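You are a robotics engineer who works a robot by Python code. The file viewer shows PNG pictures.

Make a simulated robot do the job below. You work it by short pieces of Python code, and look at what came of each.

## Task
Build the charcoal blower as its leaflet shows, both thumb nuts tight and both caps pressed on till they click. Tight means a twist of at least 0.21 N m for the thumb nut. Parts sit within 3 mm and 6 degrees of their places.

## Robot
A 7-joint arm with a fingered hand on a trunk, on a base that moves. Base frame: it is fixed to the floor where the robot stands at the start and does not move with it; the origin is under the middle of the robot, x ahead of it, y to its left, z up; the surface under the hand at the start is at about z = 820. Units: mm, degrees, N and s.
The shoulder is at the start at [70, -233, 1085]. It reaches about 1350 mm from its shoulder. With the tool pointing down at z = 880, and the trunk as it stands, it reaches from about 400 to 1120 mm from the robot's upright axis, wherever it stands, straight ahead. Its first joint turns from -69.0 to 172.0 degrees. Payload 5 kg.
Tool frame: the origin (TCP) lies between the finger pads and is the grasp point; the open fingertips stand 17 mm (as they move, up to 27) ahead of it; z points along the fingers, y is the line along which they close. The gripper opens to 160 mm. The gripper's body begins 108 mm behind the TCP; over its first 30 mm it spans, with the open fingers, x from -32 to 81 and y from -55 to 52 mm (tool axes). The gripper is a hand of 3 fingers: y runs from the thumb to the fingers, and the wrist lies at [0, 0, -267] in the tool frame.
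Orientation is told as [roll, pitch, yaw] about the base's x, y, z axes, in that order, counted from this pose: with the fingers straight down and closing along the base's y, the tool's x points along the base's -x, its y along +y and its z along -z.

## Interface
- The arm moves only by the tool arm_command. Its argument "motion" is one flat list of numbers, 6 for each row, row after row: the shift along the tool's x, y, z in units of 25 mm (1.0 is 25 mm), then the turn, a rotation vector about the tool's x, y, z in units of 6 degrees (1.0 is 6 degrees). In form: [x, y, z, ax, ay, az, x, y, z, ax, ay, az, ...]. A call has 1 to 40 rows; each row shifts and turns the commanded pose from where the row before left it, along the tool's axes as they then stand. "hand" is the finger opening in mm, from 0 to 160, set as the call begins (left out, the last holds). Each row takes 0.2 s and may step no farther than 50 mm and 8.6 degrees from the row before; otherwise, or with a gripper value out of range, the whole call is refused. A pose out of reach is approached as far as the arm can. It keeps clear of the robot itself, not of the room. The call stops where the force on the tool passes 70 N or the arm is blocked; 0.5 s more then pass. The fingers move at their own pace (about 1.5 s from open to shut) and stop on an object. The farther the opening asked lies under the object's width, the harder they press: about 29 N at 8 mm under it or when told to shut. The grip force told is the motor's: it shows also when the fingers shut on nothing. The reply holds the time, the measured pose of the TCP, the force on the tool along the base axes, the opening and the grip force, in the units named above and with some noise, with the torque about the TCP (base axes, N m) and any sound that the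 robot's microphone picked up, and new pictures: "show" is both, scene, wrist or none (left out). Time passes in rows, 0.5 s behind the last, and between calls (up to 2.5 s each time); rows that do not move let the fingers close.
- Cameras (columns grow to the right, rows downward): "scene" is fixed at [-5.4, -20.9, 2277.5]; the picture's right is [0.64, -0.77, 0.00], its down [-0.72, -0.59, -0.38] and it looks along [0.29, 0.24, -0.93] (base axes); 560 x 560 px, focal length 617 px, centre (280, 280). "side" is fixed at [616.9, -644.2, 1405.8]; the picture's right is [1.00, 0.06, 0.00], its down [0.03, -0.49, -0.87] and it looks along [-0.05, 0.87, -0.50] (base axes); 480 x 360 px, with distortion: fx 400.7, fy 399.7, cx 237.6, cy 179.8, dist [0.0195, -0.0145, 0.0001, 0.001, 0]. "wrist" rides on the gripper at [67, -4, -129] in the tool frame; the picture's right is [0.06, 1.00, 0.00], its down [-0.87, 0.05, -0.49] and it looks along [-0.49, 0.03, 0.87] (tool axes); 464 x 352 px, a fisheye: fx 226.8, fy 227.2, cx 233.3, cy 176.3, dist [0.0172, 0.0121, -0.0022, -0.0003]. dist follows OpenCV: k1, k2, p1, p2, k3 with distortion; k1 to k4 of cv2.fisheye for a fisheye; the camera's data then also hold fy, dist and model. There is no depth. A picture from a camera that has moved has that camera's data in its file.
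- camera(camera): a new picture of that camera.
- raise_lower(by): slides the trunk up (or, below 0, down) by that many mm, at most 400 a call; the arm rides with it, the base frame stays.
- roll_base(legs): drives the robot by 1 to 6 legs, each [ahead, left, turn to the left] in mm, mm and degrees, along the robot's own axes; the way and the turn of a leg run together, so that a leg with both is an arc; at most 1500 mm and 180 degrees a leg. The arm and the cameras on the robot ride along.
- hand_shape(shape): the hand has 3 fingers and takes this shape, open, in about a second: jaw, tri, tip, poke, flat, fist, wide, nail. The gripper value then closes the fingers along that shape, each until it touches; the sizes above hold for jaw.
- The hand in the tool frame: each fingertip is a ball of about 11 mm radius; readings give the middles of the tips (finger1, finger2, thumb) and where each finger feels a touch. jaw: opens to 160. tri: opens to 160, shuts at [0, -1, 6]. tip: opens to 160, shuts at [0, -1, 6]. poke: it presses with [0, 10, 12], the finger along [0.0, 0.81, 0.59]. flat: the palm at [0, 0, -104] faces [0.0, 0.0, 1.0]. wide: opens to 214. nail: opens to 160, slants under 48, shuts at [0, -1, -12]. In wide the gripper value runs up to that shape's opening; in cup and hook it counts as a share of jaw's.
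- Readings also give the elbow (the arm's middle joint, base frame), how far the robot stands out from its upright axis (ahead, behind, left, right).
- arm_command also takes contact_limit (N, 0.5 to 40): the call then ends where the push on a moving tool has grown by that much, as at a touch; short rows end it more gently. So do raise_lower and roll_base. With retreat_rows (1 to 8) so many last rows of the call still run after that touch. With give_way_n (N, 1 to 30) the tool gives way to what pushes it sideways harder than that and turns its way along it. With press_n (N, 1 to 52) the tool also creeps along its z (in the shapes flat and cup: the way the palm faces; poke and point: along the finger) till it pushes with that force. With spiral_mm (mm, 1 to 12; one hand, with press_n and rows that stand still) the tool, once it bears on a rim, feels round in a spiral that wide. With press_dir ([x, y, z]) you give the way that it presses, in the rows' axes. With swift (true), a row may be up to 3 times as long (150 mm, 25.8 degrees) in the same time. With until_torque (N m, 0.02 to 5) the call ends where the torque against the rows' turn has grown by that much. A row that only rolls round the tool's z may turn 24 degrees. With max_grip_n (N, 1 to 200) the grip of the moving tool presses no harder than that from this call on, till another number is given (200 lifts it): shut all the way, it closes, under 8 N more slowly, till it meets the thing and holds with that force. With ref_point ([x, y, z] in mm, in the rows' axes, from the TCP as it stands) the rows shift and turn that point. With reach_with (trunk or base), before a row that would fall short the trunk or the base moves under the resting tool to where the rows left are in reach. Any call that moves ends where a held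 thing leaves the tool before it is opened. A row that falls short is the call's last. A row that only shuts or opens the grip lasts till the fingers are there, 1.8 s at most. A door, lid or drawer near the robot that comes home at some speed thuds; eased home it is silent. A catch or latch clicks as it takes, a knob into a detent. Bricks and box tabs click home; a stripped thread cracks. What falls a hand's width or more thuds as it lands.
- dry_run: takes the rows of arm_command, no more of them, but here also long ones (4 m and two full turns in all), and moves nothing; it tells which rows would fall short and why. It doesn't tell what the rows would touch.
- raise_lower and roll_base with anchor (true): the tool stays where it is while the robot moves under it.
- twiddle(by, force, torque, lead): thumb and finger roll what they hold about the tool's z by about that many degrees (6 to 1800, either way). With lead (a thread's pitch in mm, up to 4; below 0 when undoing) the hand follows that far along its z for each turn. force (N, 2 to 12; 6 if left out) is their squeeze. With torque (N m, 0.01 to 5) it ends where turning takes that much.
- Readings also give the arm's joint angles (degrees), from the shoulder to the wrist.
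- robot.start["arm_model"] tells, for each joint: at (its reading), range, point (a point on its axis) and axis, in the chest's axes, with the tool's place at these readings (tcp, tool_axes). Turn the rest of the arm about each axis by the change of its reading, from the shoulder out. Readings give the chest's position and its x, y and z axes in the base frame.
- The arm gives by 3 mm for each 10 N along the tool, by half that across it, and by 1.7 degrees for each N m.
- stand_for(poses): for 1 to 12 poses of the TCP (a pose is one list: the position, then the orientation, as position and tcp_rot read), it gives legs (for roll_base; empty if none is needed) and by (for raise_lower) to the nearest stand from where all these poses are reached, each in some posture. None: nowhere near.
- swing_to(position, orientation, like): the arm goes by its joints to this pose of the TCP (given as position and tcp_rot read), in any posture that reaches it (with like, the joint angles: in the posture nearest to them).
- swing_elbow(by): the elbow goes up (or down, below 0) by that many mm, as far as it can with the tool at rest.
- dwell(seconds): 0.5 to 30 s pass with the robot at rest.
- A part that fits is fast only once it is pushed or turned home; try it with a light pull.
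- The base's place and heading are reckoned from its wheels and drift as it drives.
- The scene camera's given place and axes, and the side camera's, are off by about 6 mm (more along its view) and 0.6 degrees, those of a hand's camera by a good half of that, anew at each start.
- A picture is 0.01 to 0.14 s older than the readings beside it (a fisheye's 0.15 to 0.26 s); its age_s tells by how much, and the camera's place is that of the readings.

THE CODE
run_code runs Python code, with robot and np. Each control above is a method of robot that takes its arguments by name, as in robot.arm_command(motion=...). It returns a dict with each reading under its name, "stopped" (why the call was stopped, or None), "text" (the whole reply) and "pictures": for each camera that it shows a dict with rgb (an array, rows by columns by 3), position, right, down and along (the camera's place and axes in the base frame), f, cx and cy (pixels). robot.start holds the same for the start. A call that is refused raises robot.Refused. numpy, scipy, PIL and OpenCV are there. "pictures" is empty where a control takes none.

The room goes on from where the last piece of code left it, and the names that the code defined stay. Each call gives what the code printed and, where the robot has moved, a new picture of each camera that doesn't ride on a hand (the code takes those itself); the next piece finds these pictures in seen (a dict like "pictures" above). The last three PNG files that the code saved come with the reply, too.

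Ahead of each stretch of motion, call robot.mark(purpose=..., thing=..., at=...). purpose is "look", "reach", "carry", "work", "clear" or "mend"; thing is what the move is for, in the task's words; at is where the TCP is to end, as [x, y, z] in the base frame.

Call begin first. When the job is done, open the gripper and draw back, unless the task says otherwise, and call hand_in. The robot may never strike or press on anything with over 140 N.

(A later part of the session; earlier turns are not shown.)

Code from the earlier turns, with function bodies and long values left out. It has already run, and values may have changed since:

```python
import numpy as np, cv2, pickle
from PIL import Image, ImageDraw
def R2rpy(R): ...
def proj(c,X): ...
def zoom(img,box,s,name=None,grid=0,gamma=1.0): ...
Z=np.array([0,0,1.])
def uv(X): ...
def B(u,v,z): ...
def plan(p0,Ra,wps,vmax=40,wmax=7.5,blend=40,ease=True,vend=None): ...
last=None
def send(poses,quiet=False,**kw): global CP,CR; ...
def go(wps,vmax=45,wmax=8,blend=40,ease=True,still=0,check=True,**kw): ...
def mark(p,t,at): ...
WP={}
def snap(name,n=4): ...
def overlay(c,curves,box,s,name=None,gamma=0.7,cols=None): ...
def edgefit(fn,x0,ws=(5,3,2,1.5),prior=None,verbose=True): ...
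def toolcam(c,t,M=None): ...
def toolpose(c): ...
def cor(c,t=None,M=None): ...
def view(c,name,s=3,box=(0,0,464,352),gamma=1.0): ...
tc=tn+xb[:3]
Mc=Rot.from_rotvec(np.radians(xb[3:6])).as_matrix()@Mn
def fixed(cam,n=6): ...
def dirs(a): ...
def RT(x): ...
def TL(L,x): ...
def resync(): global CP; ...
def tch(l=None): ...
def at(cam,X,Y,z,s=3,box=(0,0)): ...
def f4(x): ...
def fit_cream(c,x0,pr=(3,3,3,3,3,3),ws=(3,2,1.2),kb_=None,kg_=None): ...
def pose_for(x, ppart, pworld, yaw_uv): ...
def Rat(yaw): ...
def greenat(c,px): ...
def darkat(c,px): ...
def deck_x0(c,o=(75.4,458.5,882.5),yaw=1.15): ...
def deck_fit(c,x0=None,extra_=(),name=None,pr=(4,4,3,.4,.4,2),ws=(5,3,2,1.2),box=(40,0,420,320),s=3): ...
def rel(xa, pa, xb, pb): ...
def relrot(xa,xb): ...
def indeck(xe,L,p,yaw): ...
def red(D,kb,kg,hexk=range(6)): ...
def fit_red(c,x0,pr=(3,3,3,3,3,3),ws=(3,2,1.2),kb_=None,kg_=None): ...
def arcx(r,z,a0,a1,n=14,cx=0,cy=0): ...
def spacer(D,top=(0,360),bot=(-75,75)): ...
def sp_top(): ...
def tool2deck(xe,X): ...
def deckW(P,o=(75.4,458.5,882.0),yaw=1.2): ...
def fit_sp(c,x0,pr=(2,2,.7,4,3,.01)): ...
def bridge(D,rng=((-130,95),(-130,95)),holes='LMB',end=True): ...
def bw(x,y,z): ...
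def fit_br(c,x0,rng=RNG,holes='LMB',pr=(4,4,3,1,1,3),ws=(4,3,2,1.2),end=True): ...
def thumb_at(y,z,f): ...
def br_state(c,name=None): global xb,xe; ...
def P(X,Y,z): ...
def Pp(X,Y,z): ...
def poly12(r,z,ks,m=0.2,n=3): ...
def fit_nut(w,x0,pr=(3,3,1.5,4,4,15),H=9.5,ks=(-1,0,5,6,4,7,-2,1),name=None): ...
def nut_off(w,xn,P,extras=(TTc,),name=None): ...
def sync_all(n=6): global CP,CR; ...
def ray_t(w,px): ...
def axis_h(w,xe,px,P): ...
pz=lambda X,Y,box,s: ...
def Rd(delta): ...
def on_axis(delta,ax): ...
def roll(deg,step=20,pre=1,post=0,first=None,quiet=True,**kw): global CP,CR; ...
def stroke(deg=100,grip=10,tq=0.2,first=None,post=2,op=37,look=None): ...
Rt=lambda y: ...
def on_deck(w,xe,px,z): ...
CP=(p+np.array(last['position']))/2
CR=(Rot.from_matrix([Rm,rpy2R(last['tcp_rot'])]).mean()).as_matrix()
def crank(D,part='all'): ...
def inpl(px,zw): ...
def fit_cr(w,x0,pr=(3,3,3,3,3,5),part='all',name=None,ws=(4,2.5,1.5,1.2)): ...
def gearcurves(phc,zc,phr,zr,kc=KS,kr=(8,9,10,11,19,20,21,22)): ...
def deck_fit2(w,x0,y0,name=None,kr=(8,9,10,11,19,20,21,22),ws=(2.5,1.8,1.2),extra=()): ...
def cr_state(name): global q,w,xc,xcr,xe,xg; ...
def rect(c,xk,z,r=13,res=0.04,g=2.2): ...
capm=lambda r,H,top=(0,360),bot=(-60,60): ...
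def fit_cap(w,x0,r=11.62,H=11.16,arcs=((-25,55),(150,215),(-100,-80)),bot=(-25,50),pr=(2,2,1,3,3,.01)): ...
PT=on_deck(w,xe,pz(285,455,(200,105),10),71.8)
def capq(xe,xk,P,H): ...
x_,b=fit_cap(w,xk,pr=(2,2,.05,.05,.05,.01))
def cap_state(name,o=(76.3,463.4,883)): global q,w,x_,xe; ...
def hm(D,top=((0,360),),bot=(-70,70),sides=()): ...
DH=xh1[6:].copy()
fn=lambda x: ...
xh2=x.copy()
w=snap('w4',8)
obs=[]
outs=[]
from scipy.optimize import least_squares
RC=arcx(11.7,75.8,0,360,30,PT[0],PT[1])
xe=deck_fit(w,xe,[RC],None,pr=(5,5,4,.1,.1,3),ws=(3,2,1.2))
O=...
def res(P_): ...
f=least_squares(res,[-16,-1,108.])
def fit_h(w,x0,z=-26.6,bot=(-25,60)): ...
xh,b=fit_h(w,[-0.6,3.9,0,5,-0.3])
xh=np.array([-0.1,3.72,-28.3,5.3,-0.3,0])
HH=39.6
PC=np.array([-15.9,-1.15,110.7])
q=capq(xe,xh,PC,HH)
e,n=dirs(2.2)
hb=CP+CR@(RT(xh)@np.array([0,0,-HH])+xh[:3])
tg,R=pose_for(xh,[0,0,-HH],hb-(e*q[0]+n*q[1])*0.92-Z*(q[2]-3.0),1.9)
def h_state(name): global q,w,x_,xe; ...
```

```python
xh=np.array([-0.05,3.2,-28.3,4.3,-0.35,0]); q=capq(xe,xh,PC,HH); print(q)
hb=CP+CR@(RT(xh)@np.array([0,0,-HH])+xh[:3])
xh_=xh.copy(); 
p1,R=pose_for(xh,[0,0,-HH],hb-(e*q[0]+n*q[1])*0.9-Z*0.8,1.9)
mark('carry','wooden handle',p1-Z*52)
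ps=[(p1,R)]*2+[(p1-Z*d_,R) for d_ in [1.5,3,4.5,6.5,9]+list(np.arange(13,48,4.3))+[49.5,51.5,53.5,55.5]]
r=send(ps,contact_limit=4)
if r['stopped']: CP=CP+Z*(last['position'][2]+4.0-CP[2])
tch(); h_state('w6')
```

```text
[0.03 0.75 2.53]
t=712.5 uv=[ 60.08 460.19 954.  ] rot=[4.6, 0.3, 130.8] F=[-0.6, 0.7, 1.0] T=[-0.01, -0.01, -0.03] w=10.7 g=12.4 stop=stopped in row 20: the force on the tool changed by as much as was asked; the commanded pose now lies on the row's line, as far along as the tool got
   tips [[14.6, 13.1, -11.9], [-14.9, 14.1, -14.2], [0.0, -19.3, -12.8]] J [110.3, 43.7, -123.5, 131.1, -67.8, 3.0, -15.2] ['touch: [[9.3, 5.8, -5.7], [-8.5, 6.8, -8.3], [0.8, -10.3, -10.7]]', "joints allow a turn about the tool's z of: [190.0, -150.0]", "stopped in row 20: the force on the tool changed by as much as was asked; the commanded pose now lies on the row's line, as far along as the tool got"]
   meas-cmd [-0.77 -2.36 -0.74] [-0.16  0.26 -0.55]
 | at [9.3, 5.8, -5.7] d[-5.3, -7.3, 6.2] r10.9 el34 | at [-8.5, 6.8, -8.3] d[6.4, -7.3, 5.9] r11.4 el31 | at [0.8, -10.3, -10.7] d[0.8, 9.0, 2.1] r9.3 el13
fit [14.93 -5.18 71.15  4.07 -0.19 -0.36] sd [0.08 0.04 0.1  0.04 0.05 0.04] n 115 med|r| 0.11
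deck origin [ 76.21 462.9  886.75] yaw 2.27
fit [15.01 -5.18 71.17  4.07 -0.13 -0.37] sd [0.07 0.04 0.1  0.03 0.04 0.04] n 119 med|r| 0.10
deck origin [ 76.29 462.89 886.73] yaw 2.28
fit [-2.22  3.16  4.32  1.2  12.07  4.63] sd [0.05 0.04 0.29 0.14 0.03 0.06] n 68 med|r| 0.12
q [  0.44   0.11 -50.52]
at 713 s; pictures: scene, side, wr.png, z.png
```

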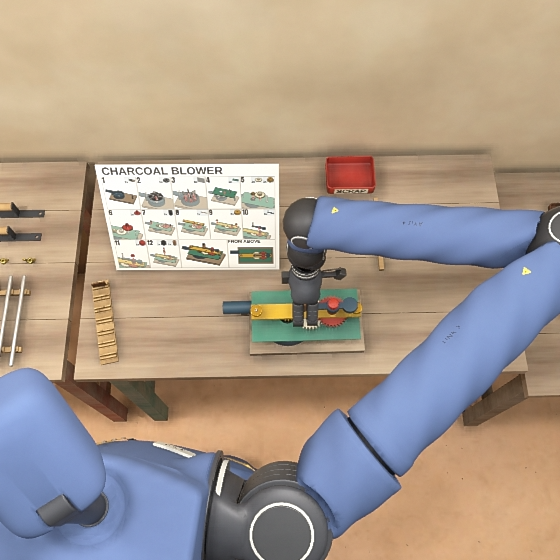

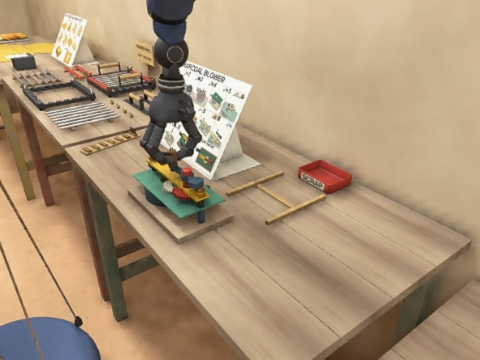

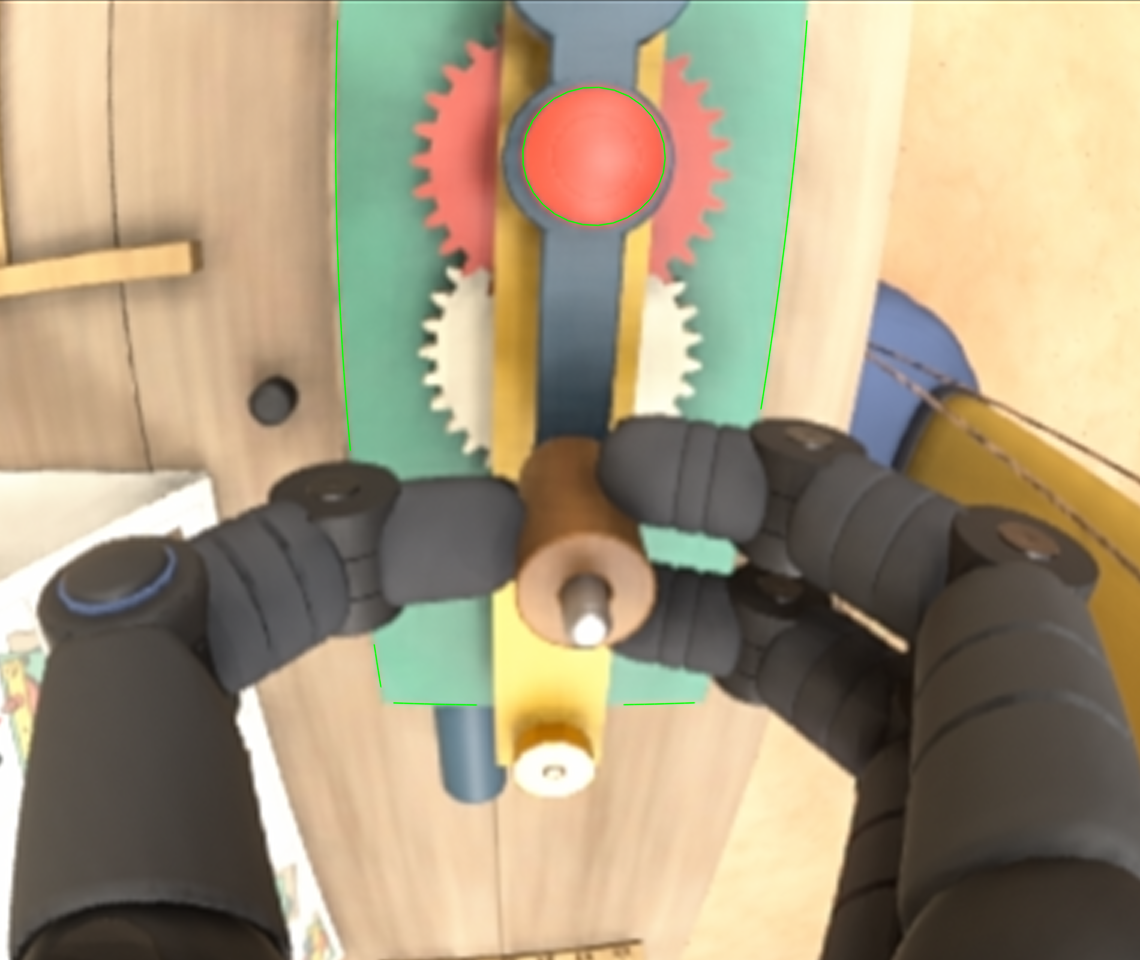

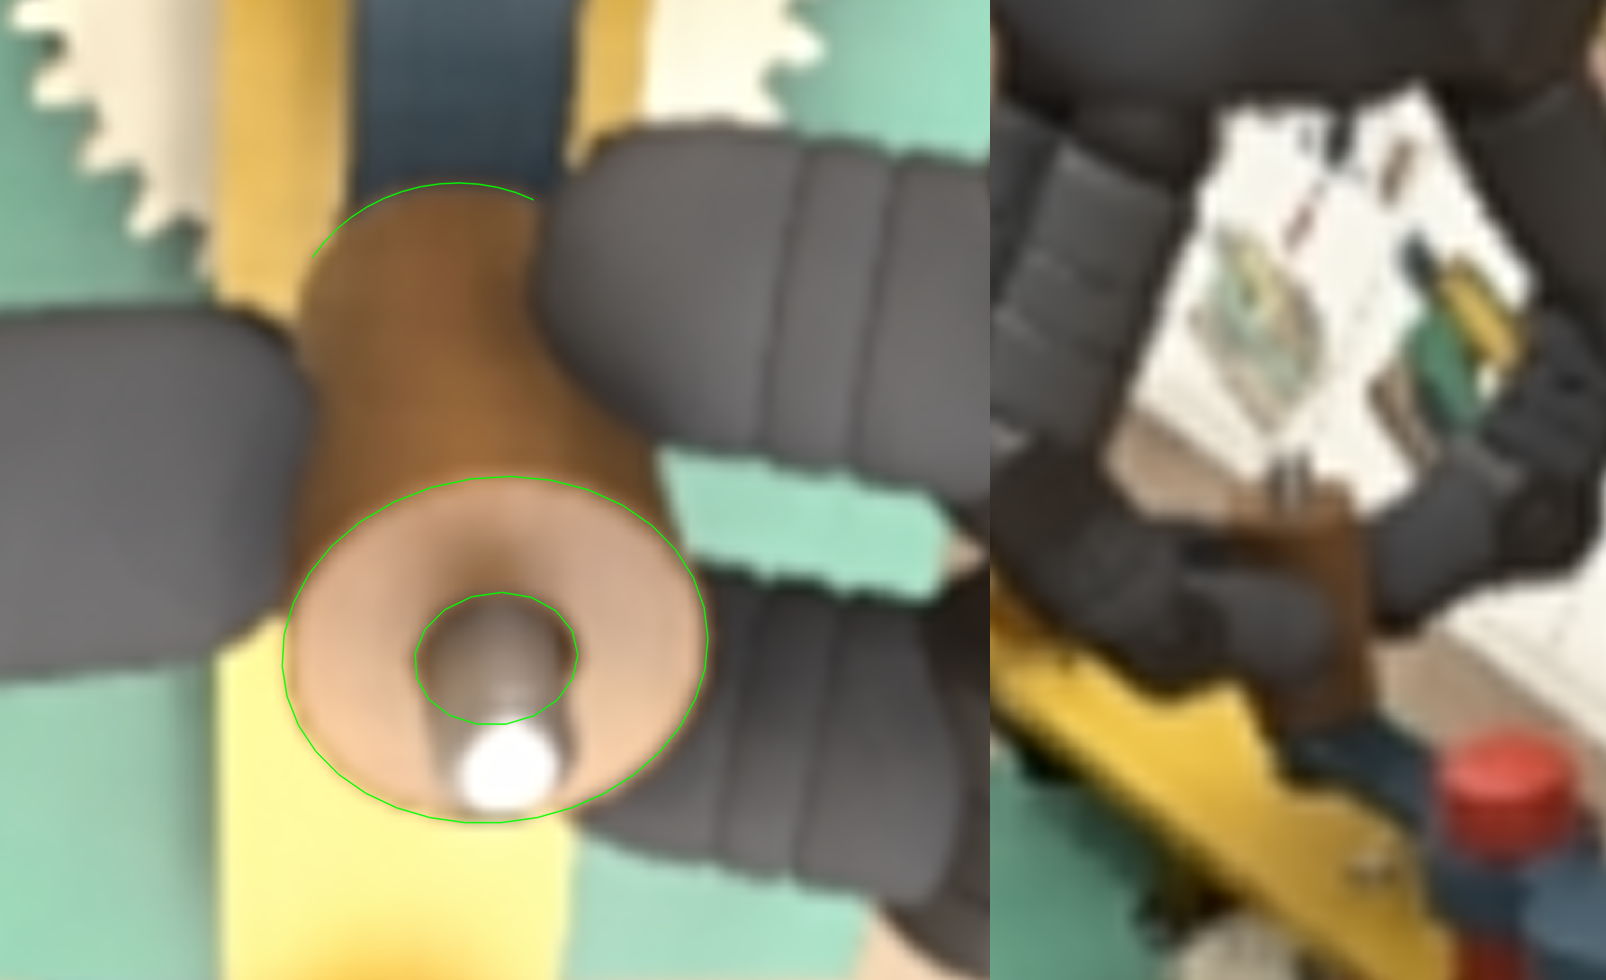

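```python
for k,cap,st,bd,lf in (('w6',(272,402),[(197,243),(197,270),(100,252)],[(331,150),(335,350),(338,430)],[(213,478)]),('w5',(304,366),[(240,231),(240,255),(140,240)],[(365,150),(363,300),(367,420)],[(246,434)])):
    c=cor(WP[k]); P3=lambda X,Y,z:np.round(at(c,X+120,Y,z),1)
    print(k,'TCP',uv(toolpose(WP[k])[0]),'cap',P3(*cap,832),'stick',[P3(*s,831) for s in st],'board',[P3(*s,837) for s in bd],'leaflet',[P3(*s,823) for s in lf])
Image.fromarray(np.hstack([zoom(WP['w6']['rgb'],(90,70,170,170),9,gamma=.8),zoom(WP['u4']['rgb'],(300,70,390,170),9,gamma=.8)])).save('z.png')
c=cor(WP['u4']); print('u4 TCP',uv(toolpose(WP['u4'])[0]),'cap',at(c,912+120,316,832),'stick',at(c,1012+120,365,831),at(c,1030+120,388,831),'board',at(c,680+120,160,837),at(c,880+120,385,837),'leaflet',at(c,927+120,200,823),at(c,770+120,2,823))
```

```text
w6 TCP [ 61.25 462.8  954.23] cap [ 40.5 568.6 832. ] stick [array([102.7, 595.6, 831. ]), array([ 92.5, 596.3, 831. ]), array([102.5, 639.5, 831. ])] board [array([133.6, 541.5, 837. ]), array([ 62.4, 540.5, 837. ]), array([ 31.3, 540.9, 837. ])] leaflet [array([  3.3, 603.5, 823. ])]
w5 TCP [  61.59  463.73 1006.95] cap [ 41. 569. 832.] stick [array([103. , 597.1, 831. ]), array([ 92.3, 597.5, 831. ]), array([102.3, 648. , 831. ])] board [array([135.9, 539.6, 837. ]), array([ 72. , 539.6, 837. ]), array([ 17.1, 539.2, 837. ])] leaflet [array([  4.1, 604.9, 823. ])]
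u4 TCP [-51.22 457.8  954.46] cap [ 30.96 569.46 832.  ] stick [ 81.77 597.24 831.  ] [ 97.89 599.87 831.  ] board [-73.54 536.25 837.  ] [ 42.   541.06 837.  ] leaflet [  1.89 605.88 823.  ] [-94.37 604.61 823.  ]
at 713 s; pictures: z.png
```

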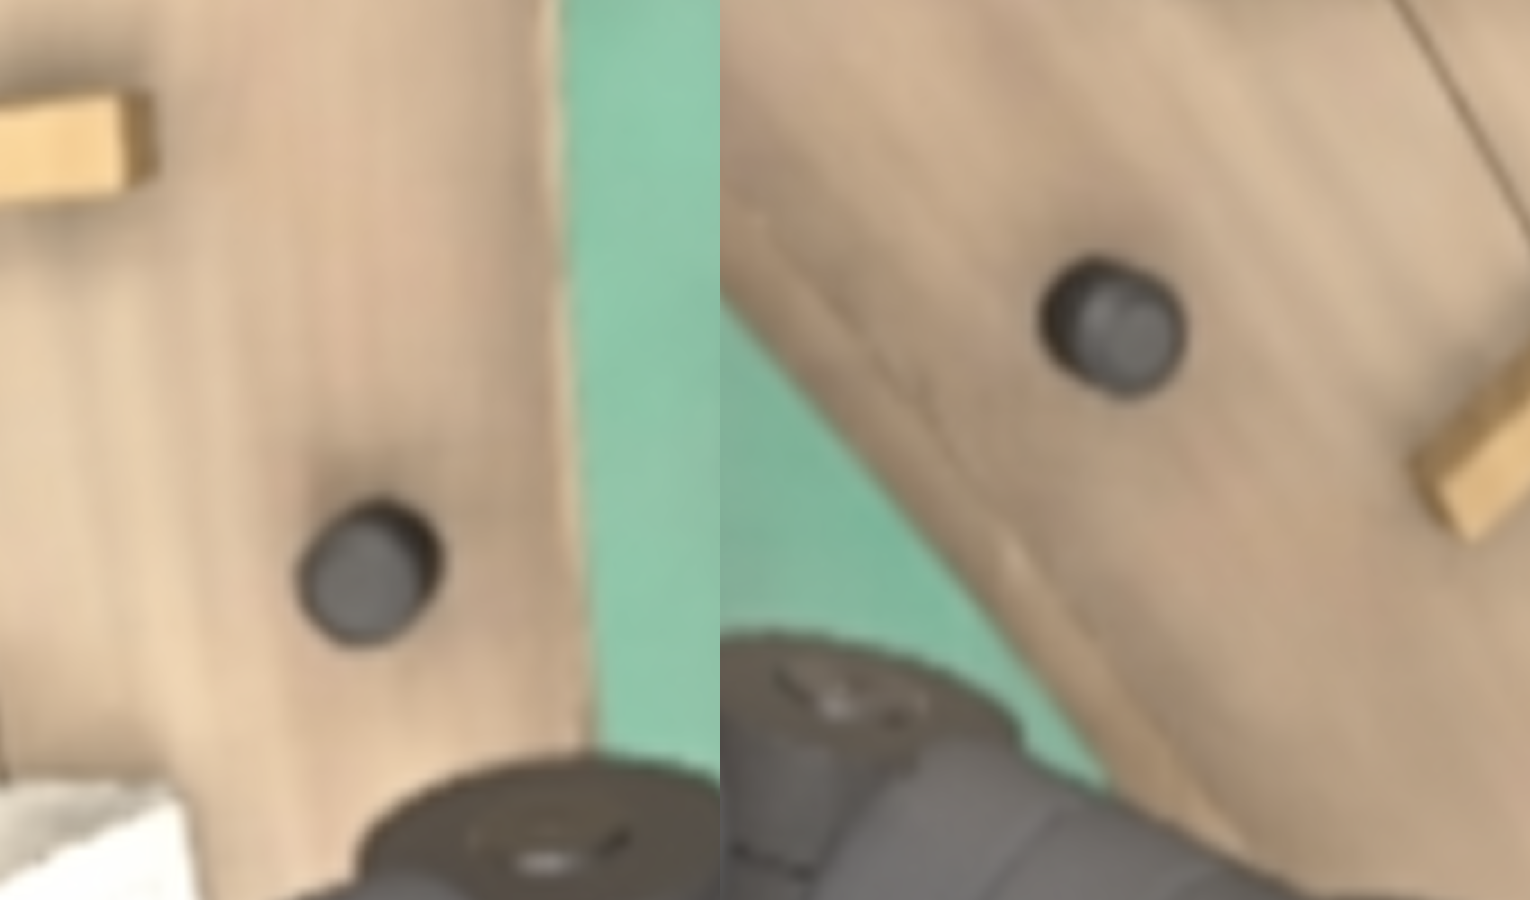

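```python
CP=np.array(last['position'])*0.5+toolpose(w)[0]*0.5; print(uv(CP))
p0=uv(CP)
mark('clear','wooden handle',B(p0[0],p0[1],1000))
r=send([(CP,CR)]*2+plan(CP,CR,[(B(p0[0],p0[1],1000),CR)],vmax=14),hand=36); print(r.get('heard'))
R=Rt(36.0)
mark('reach','black cap',B(37,570,866))
r=go([(B(55,490,1008),Rt(112)),(B(43,555,980),Rt(62)),(B(37,570,925),Rt(38)),(B(37,570,866),R)],vmax=35,blend=25,still=4)
w=snap('q1',8); view(w,'wr.png',s=3)
sd=fixed('side',10); view(sd,'side.png',s=9,box=(130,100,250,225))
```

```text
[ 60.66 461.49 954.11]
t=715.3 uv=[ 60.76 461.18 999.7 ] rot=[4.6, 0.7, 130.8] F=[0.4, -0.3, 0.0] T=[0.01, -0.01, 0.02] w=35.2 g=0.1 stop=None
   tips [[14.7, 28.7, -12.5], [-14.9, 28.5, -12.1], [-0.1, -30.1, -13.1]] J [114.0, 44.5, -121.1, 132.6, -70.5, 7.4, -14.1] ["joints allow a turn about the tool's z of: [180.0, -160.0]"]
   meas-cmd [ 0.1  -0.31 -0.3 ] [-0.46 -0.   -0.55]
None
t=719.2 uv=[ 36.65 568.67 866.7 ] rot=[2.2, 0.0, 35.6] F=[-0.4, 0.3, 0.4] T=[0.01, 0.02, 0.01] w=35.2 g=0.2 stop=None
   tips [[14.7, 28.7, -12.5], [-15.2, 29.2, -11.7], [-0.1, -30.1, -13.1]] J [99.1, 39.9, -120.3, 116.7, -63.1, -3.9, 71.0] ['mean force: [0.23, 0.37, -0.29]', "joints allow a turn about the tool's z of: [100.0, -240.0]"]
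   meas-cmd [-0.35 -1.33  0.7 ] [-0.16 -0.12 -0.4 ]
at 719 s; pictures: scene, side, wr.png, side.png
```

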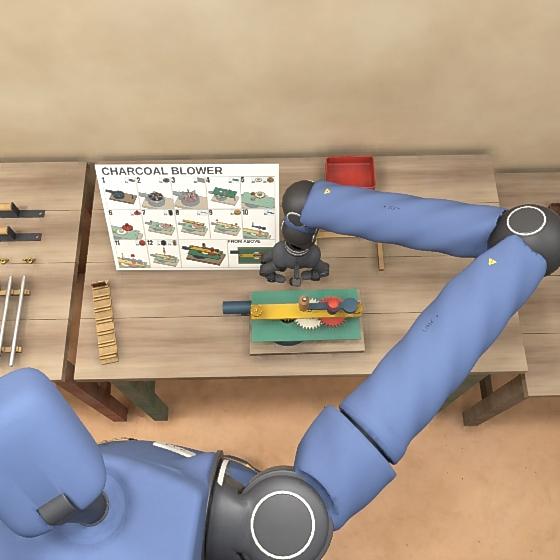

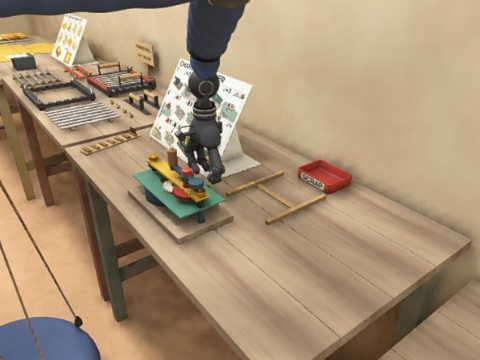

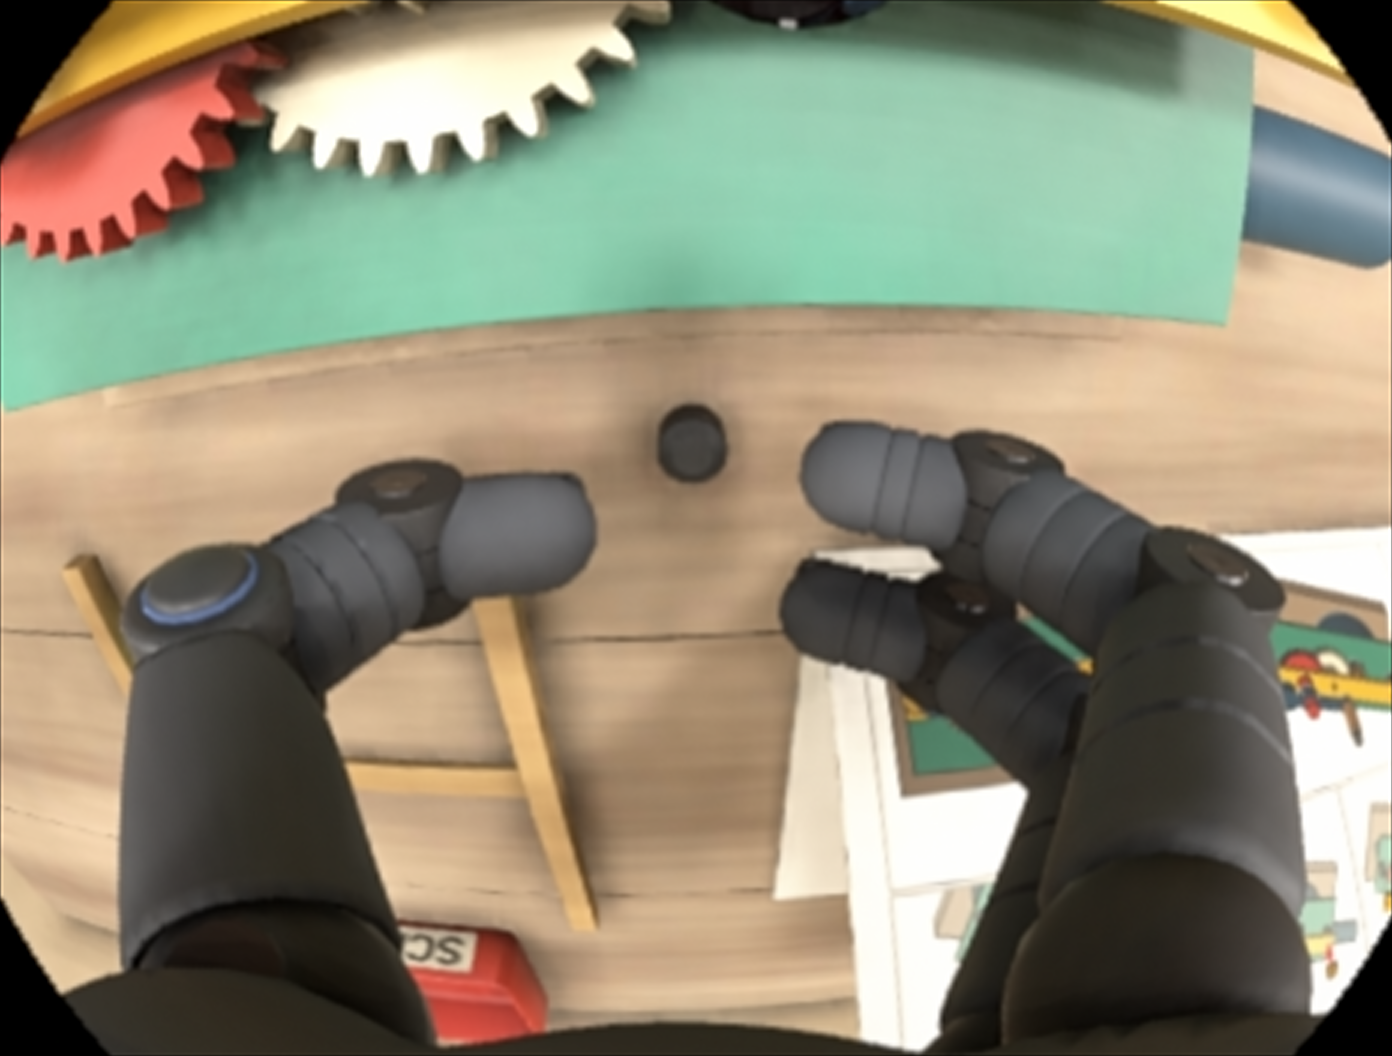

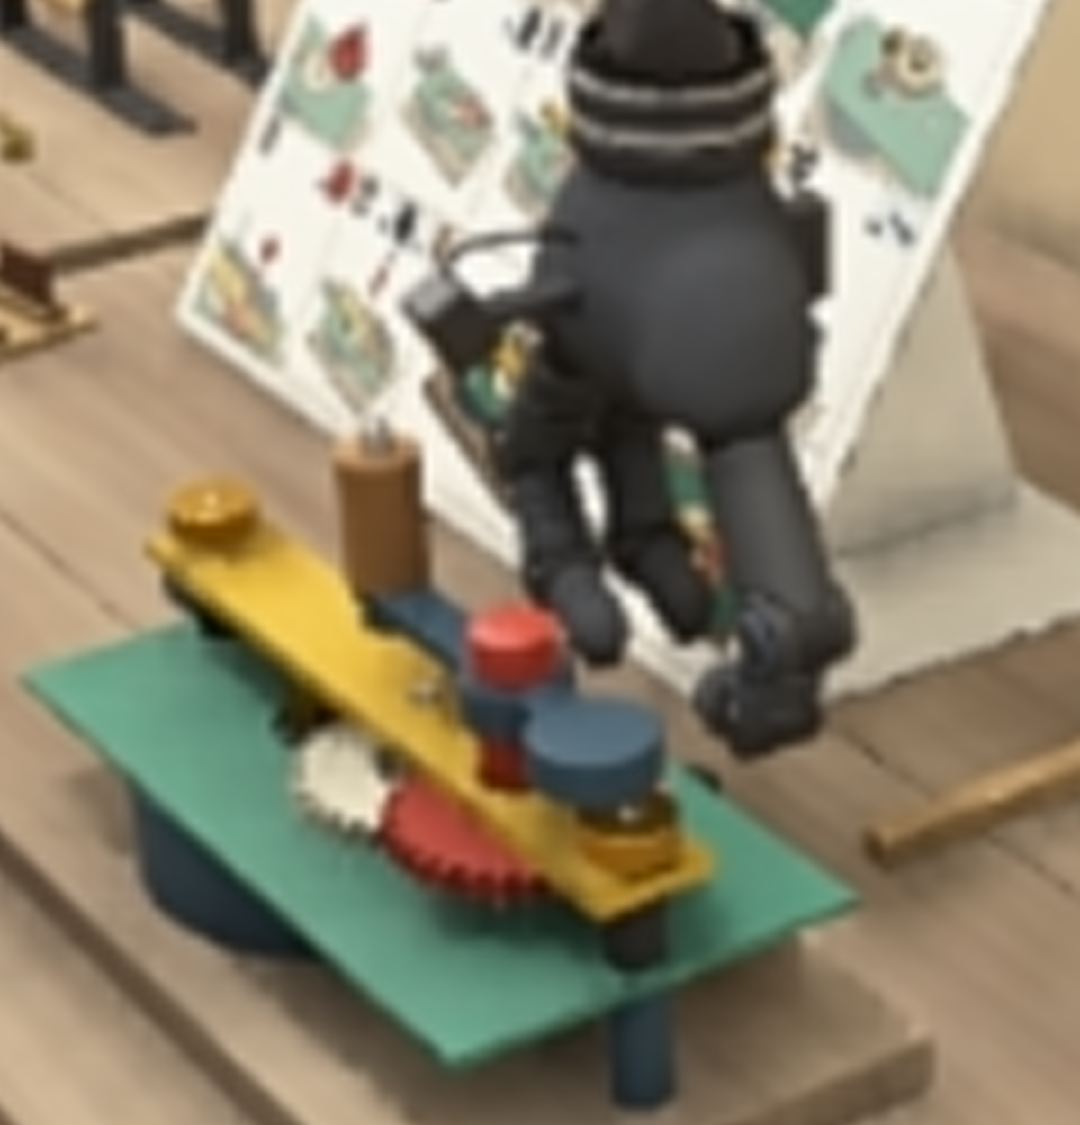

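```python
t=toolcam(w,tc,Mc); p,Rm=toolpose(w); print(uv(p),R2rpy(Rm))
h=inpl(pz(692,448,(0,0),3),832); print(h,uv(p+Rm@h))
fn=lambda x:[(t,l) for l in TL([arcx(x[6],0,100,260,20),arcx(x[6],-x[7],-75,75,16),arcx(x[6],0,-50,50,10)],x)]
x=edgefit(fn,np.r_[h,2.2,0,0,8.5,11],ws=(2,1.5,1.2),prior=[2,2,.01,.1,.1,.01,1,3]); print(uv(p+Rm@x[:3]))
im=dict(t); im['rgb']=np.clip(w['rgb']*2.2,0,255)
a=overlay(im,[l for _,l in fn(x)],(211,127,251,167),20,None,1.0); b=zoom(im['rgb'],(211,127,251,167),20)
Image.fromarray(np.hstack([a,b])).save('z.png'); xq1=x.copy()
for nm,px,z in (('board',(600,341),837),('board',(800,335),837),('board',(1000,338),837),('leaflet',(835,551),823),('leaflet',(925,546),823),('leaflet',(1300,530),823)): print(nm,uv(p+Rm@inpl(pz(*px,(0,0),3),z)))
```

```text
[ 37.35 567.08 865.82] [ 2.19  0.07 35.53]
[-0.62  0.12 33.85] [ 35.98 567.76 832.  ]
fit [-1.62  0.15 33.85  2.2   0.   -0.    8.55 11.24] sd [0.06 0.06 0.01 0.1  0.1  0.01 0.05 0.38] n 54 med|r| 0.05
[ 36.02 568.75 832.  ]
board [ 56.41 539.01 837.  ]
board [ 11.37 538.32 837.  ]
board [-38.28 537.23 837.  ]
leaflet [ -4.94 603.98 823.  ]
leaflet [-32.5  603.23 823.  ]
leaflet [-199.02  602.47  823.  ]
at 719 s; pictures: z.png
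```

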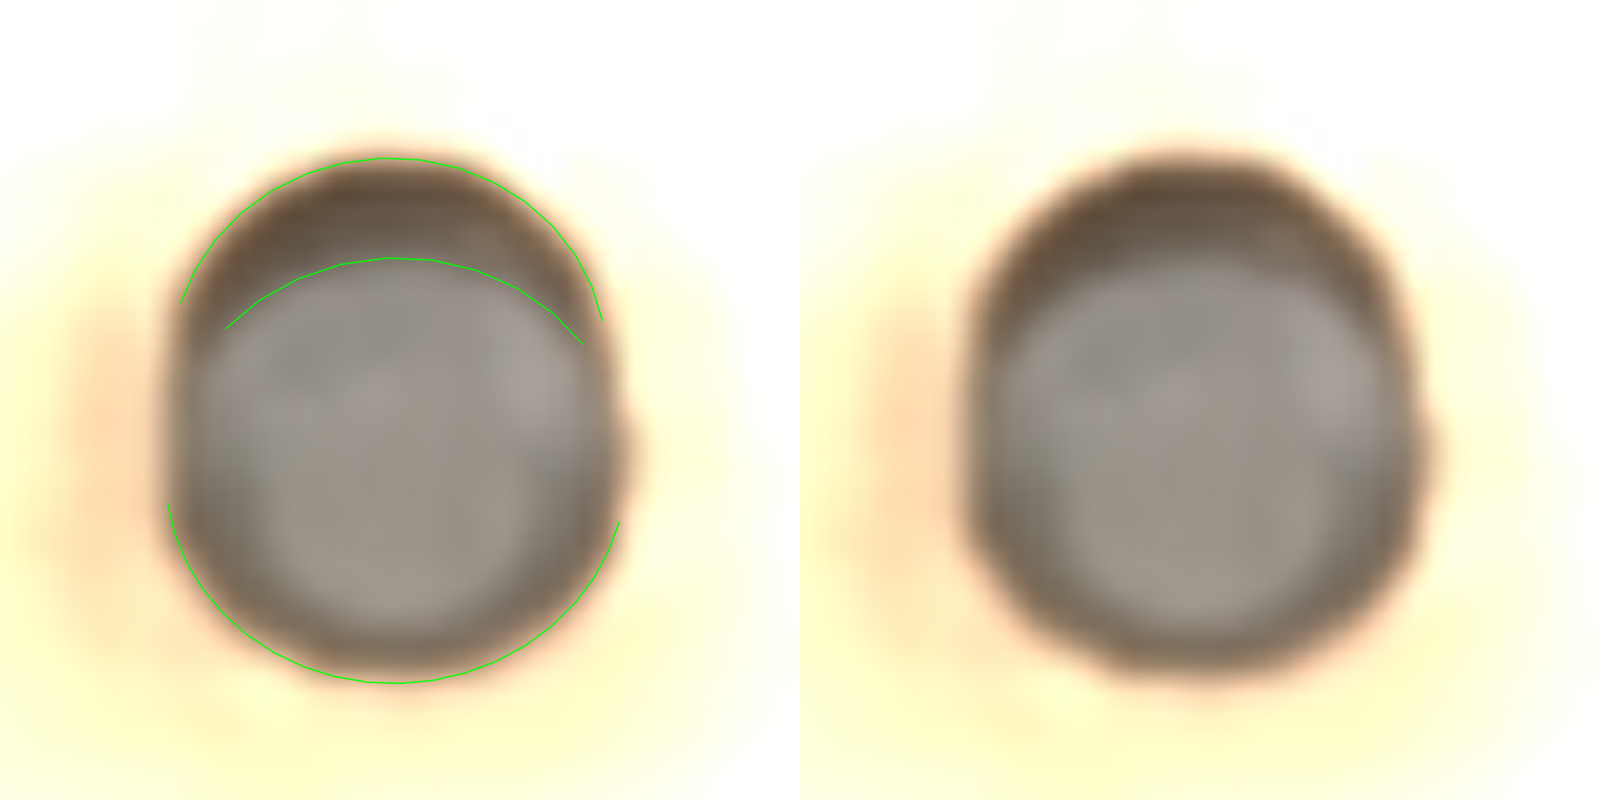

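```python
mark('reach','black cap',B(38.3,571,820))
r=go([(B(38.3,571,830),R)],vmax=6,still=1,hand=27,contact_limit=4)
assert not r['stopped']
r=go([(B(38.3,571,814),R)],vmax=2,ease=False,contact_limit=2.5)
resync(); tch()
w=snap('q2',8); t=toolcam(w,tc,Mc)
RQ=8.55;HQ=11.24
fn=lambda x:[(t,l) for l in TL([arcx(RQ,0,100,260,20),arcx(RQ,-HQ,-75,75,16),arcx(RQ,0,-50,50,10)],x)]
x=edgefit(fn,np.r_[-0.5,3,-12.5,2.2,0,0],ws=(5,3,2,1.2),prior=[3,3,3,.1,.1,.01]); p,Rm=toolpose(w); print(uv(p),uv(p+Rm@x[:3]))
im=dict(t); im['rgb']=np.clip(w['rgb']*1.6,0,255)
overlay(im,[l for _,l in fn(x)],(175,130,295,220),10,'z.png',0.9); xq2=x.copy()
```

```text
t=721.2 uv=[ 37.19 569.65 830.5 ] rot=[2.2, 0.0, 35.5] F=[-0.9, -0.5, 0.2] T=[0.04, -0.01, 0.02] w=26.4 g=0.0 stop=None
   tips [[15.3, 24.4, -11.2], [-14.2, 24.1, -11.0], [0.0, -24.8, -13.2]] J [96.0, 39.4, -120.8, 114.7, -61.5, -6.2, 69.4] ["joints allow a turn about the tool's z of: [100.0, -240.0]"]
   meas-cmd [-1.11 -1.35  0.5 ] [-0.16 -0.12 -0.5 ]
t=723.1 uv=[ 38.85 568.67 818.7 ] rot=[2.2, 0.0, 35.5] F=[-0.6, 0.2, 0.2] T=[-0.01, -0.02, 0.01] w=26.4 g=0.1 stop=stopped in row 7: the force on the tool changed by as much as was asked; the commanded pose now lies on the row's line, as far along as the tool got
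   tips [[15.3, 24.4, -11.2], [-14.2, 24.1, -11.0], [0.0, -24.8, -13.2]] J [95.0, 39.1, -121.3, 113.9, -60.5, -7.0, 68.9] ['touch: [-, -, [-0.2, -25.8, -1.0]]', "joints allow a turn about the tool's z of: [100.0, -240.0]", "stopped in row 7: the force on the tool changed by as much as was asked; the commanded pose now lies on the row's line, as far along as the tool got"]
   meas-cmd [ 0.55 -2.33  4.7 ] [-0.16 -0.12 -0.5 ]
 | - | - | at [-0.2, -25.8, -1.0] d[-0.2, -1.0, 12.2] r12.2 el85
fit [ -0.12   2.97 -11.87   2.2    0.05   0.  ] sd [0.21 0.06 0.39 0.1  0.12 0.01] n 52 med|r| 0.11
[ 38.33 568.14 819.34] [ 35.84 568.44 831.32]
at 723 s; pictures: scene, side, z.png
```

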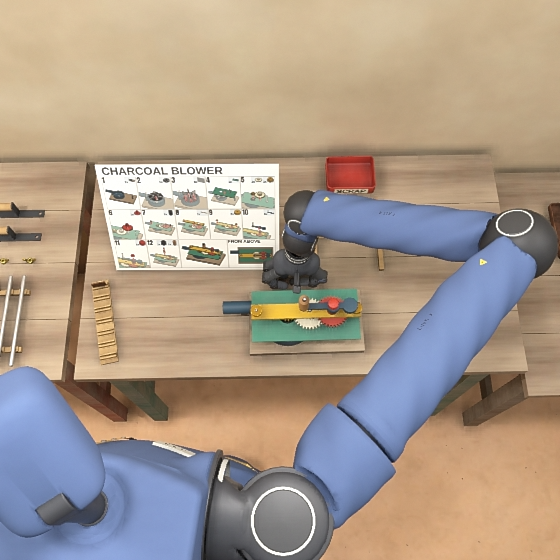

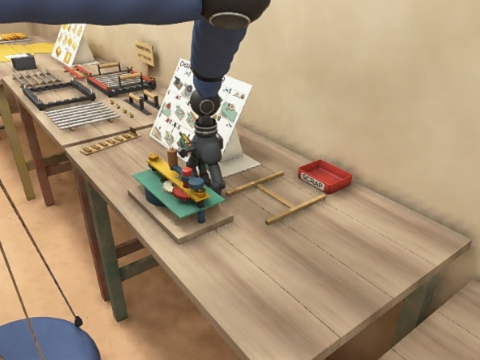

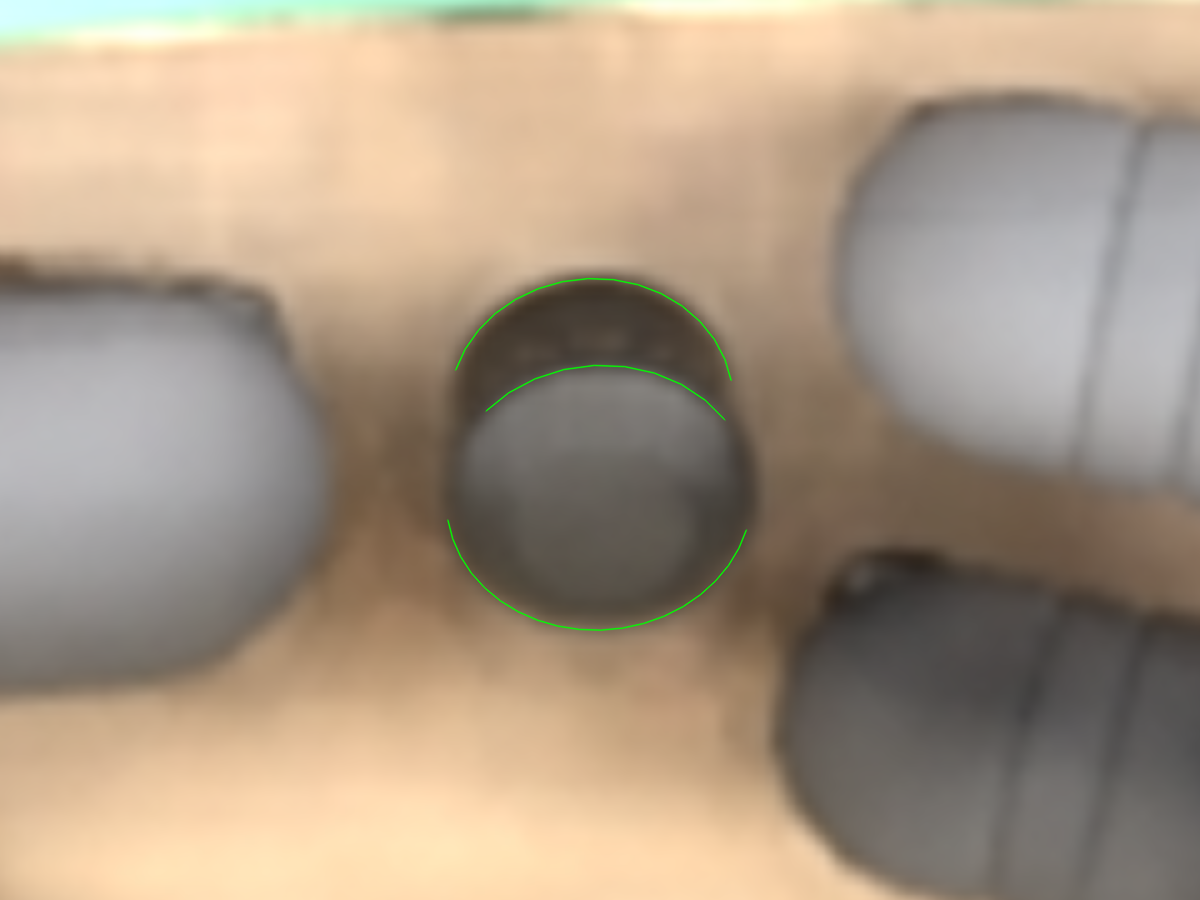

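```python
r=send([(CP,CR)]*9,hand=0,max_grip_n=4,press_n=1.5); resync(); tch()
def fit_q(w,x0,z=None,name=None):
    t=toolcam(w,tc,Mc); z=x0[2] if z is None else z
    mk=lambda y:np.array([y[0],y[1],z,y[2],y[3],0])
    L=[arcx(RQ,0,140,205,10),arcx(RQ,-HQ,-15,60,12),arcx(RQ,0,-15,50,10),arcx(RQ,0,-105,-75,5)]
    y=edgefit(lambda y:[(t,l) for l in TL(L,mk(y))],np.array([x0[0],x0[1],x0[3],x0[4]]),ws=(3,2,1.2),prior=[2,2,3,3])
    im=dict(t); im['rgb']=np.clip(w['rgb']*1.7,0,255)
    return mk(y),overlay(im,TL(L,mk(y)),(195,135,275,215),10,None,0.9)
w=snap('q3',8); xq,b=fit_q(w,xq2); Image.fromarray(b).save('z.png')
```

```text
t=726.8 uv=[ 38.48 568.07 819.3 ] rot=[2.2, 0.0, 35.5] F=[0.2, -0.8, 2.1] T=[-0.02, -0.03, 0.02] w=5.8 g=4.7 stop=None
   tips [[14.9, 10.8, -11.9], [-14.1, 13.0, -12.4], [0.3, -17.2, -13.8]] J [94.9, 39.2, -121.3, 113.9, -60.6, -7.0, 68.8] ['mean force: [0.34, -0.2, 2.06]', 'touch: [[6.6, 7.3, -12.2], [-8.1, 8.5, -11.3], [-1.3, -10.8, -9.1]]', "joints allow a turn about the tool's z of: [100.0, -240.0]"]
   meas-cmd [ 0.18 -2.93  0.28] [-0.16 -0.12 -0.5 ]
 | at [6.6, 7.3, -12.2] d[-8.3, -3.5, -0.3] r9.0 el-2 | at [-8.1, 8.5, -11.3] d[6.0, -4.5, 1.1] r7.6 el8 | at [-1.3, -10.8, -9.1] d[-1.6, 6.4, 4.7] r8.1 el35
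fit [-0.73  3.5   5.19 -0.47] sd [0.08 0.11 1.44 0.91] n 41 med|r| 0.19
at 727 s; pictures: scene, side, z.png
```

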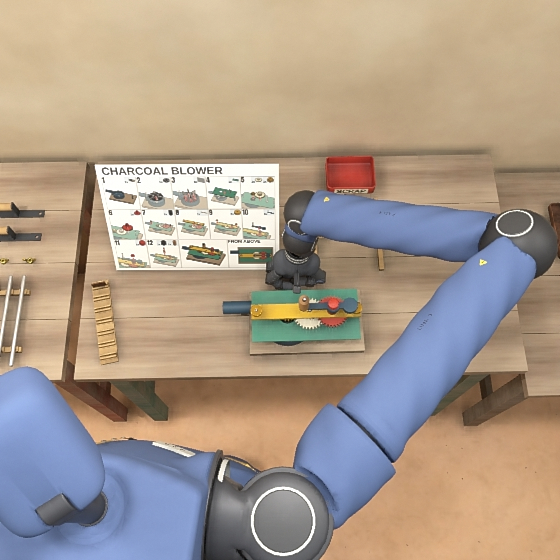

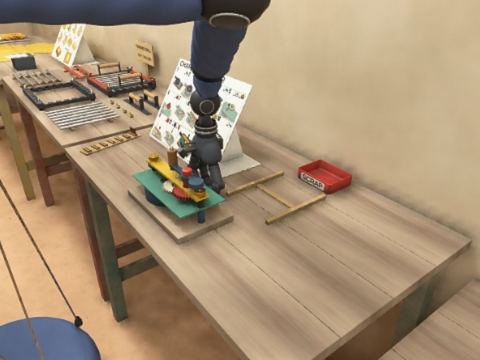

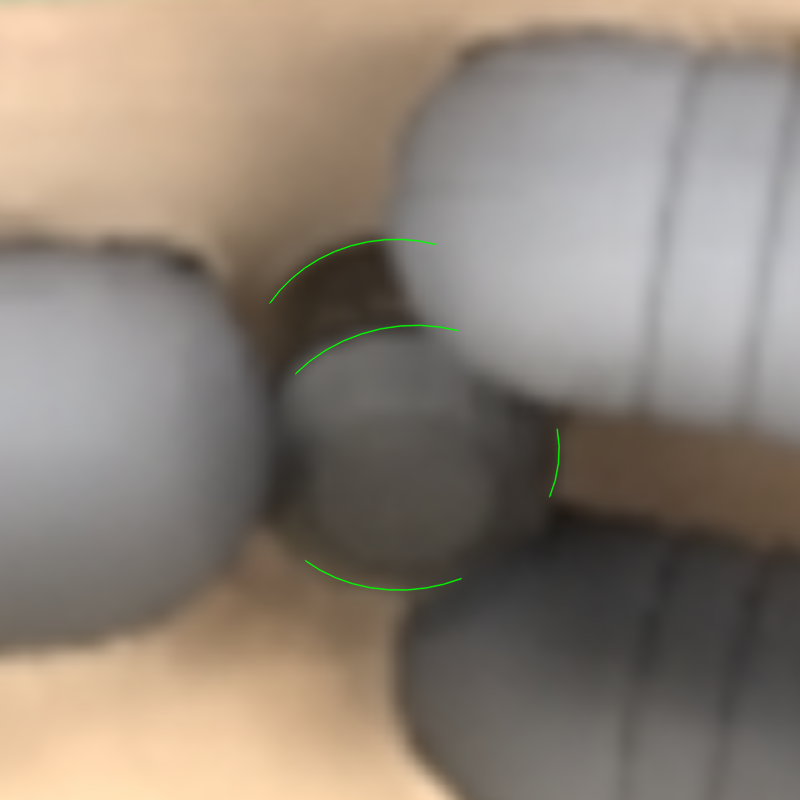

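```python
p0=uv(CP); mark('carry','black cap',B(p0[0],p0[1],835))
r=go([(B(p0[0],p0[1],835),R)],vmax=6,still=3); tch()
w=snap('q4',8); xq,b=fit_q(w,xq)
Image.fromarray(np.hstack([b,zoom(np.clip(w['rgb']*1.7,0,255),(195,135,275,215),10)])).save('z.png')
```

```text
t=728.7 uv=[ 38.51 569.21 834.6 ] rot=[2.3, 0.0, 35.5] F=[0.7, 0.2, -0.5] T=[-0.01, 0.01, 0.0] w=6.1 g=3.7 stop=None
   tips [[14.9, 10.8, -11.9], [-14.1, 13.0, -12.4], [0.3, -17.2, -13.8]] J [95.9, 39.5, -120.5, 114.7, -61.6, -6.1, 69.4] ['mean force: [-0.33, 0.05, -0.14]', 'touch: [[7.3, 6.9, -12.2], [-7.9, 6.9, -12.1], [-1.7, -7.7, -12.4]]', "joints allow a turn about the tool's z of: [100.0, -240.0]"]
   meas-cmd [ 0.21 -1.79 -0.4 ] [-0.08 -0.06 -0.5 ]
 | at [7.3, 6.9, -12.2] d[-7.6, -3.9, -0.3] r8.5 el-2 | at [-7.9, 6.9, -12.1] d[6.2, -6.1, 0.3] r8.7 el2 | at [-1.7, -7.7, -12.4] d[-2.0, 9.5, 1.4] r9.8 el8
fit [-0.77  3.33  3.6  -0.15] sd [0.1  0.13 1.61 1.04] n 41 med|r| 0.14
at 729 s; pictures: scene, side, z.png
```

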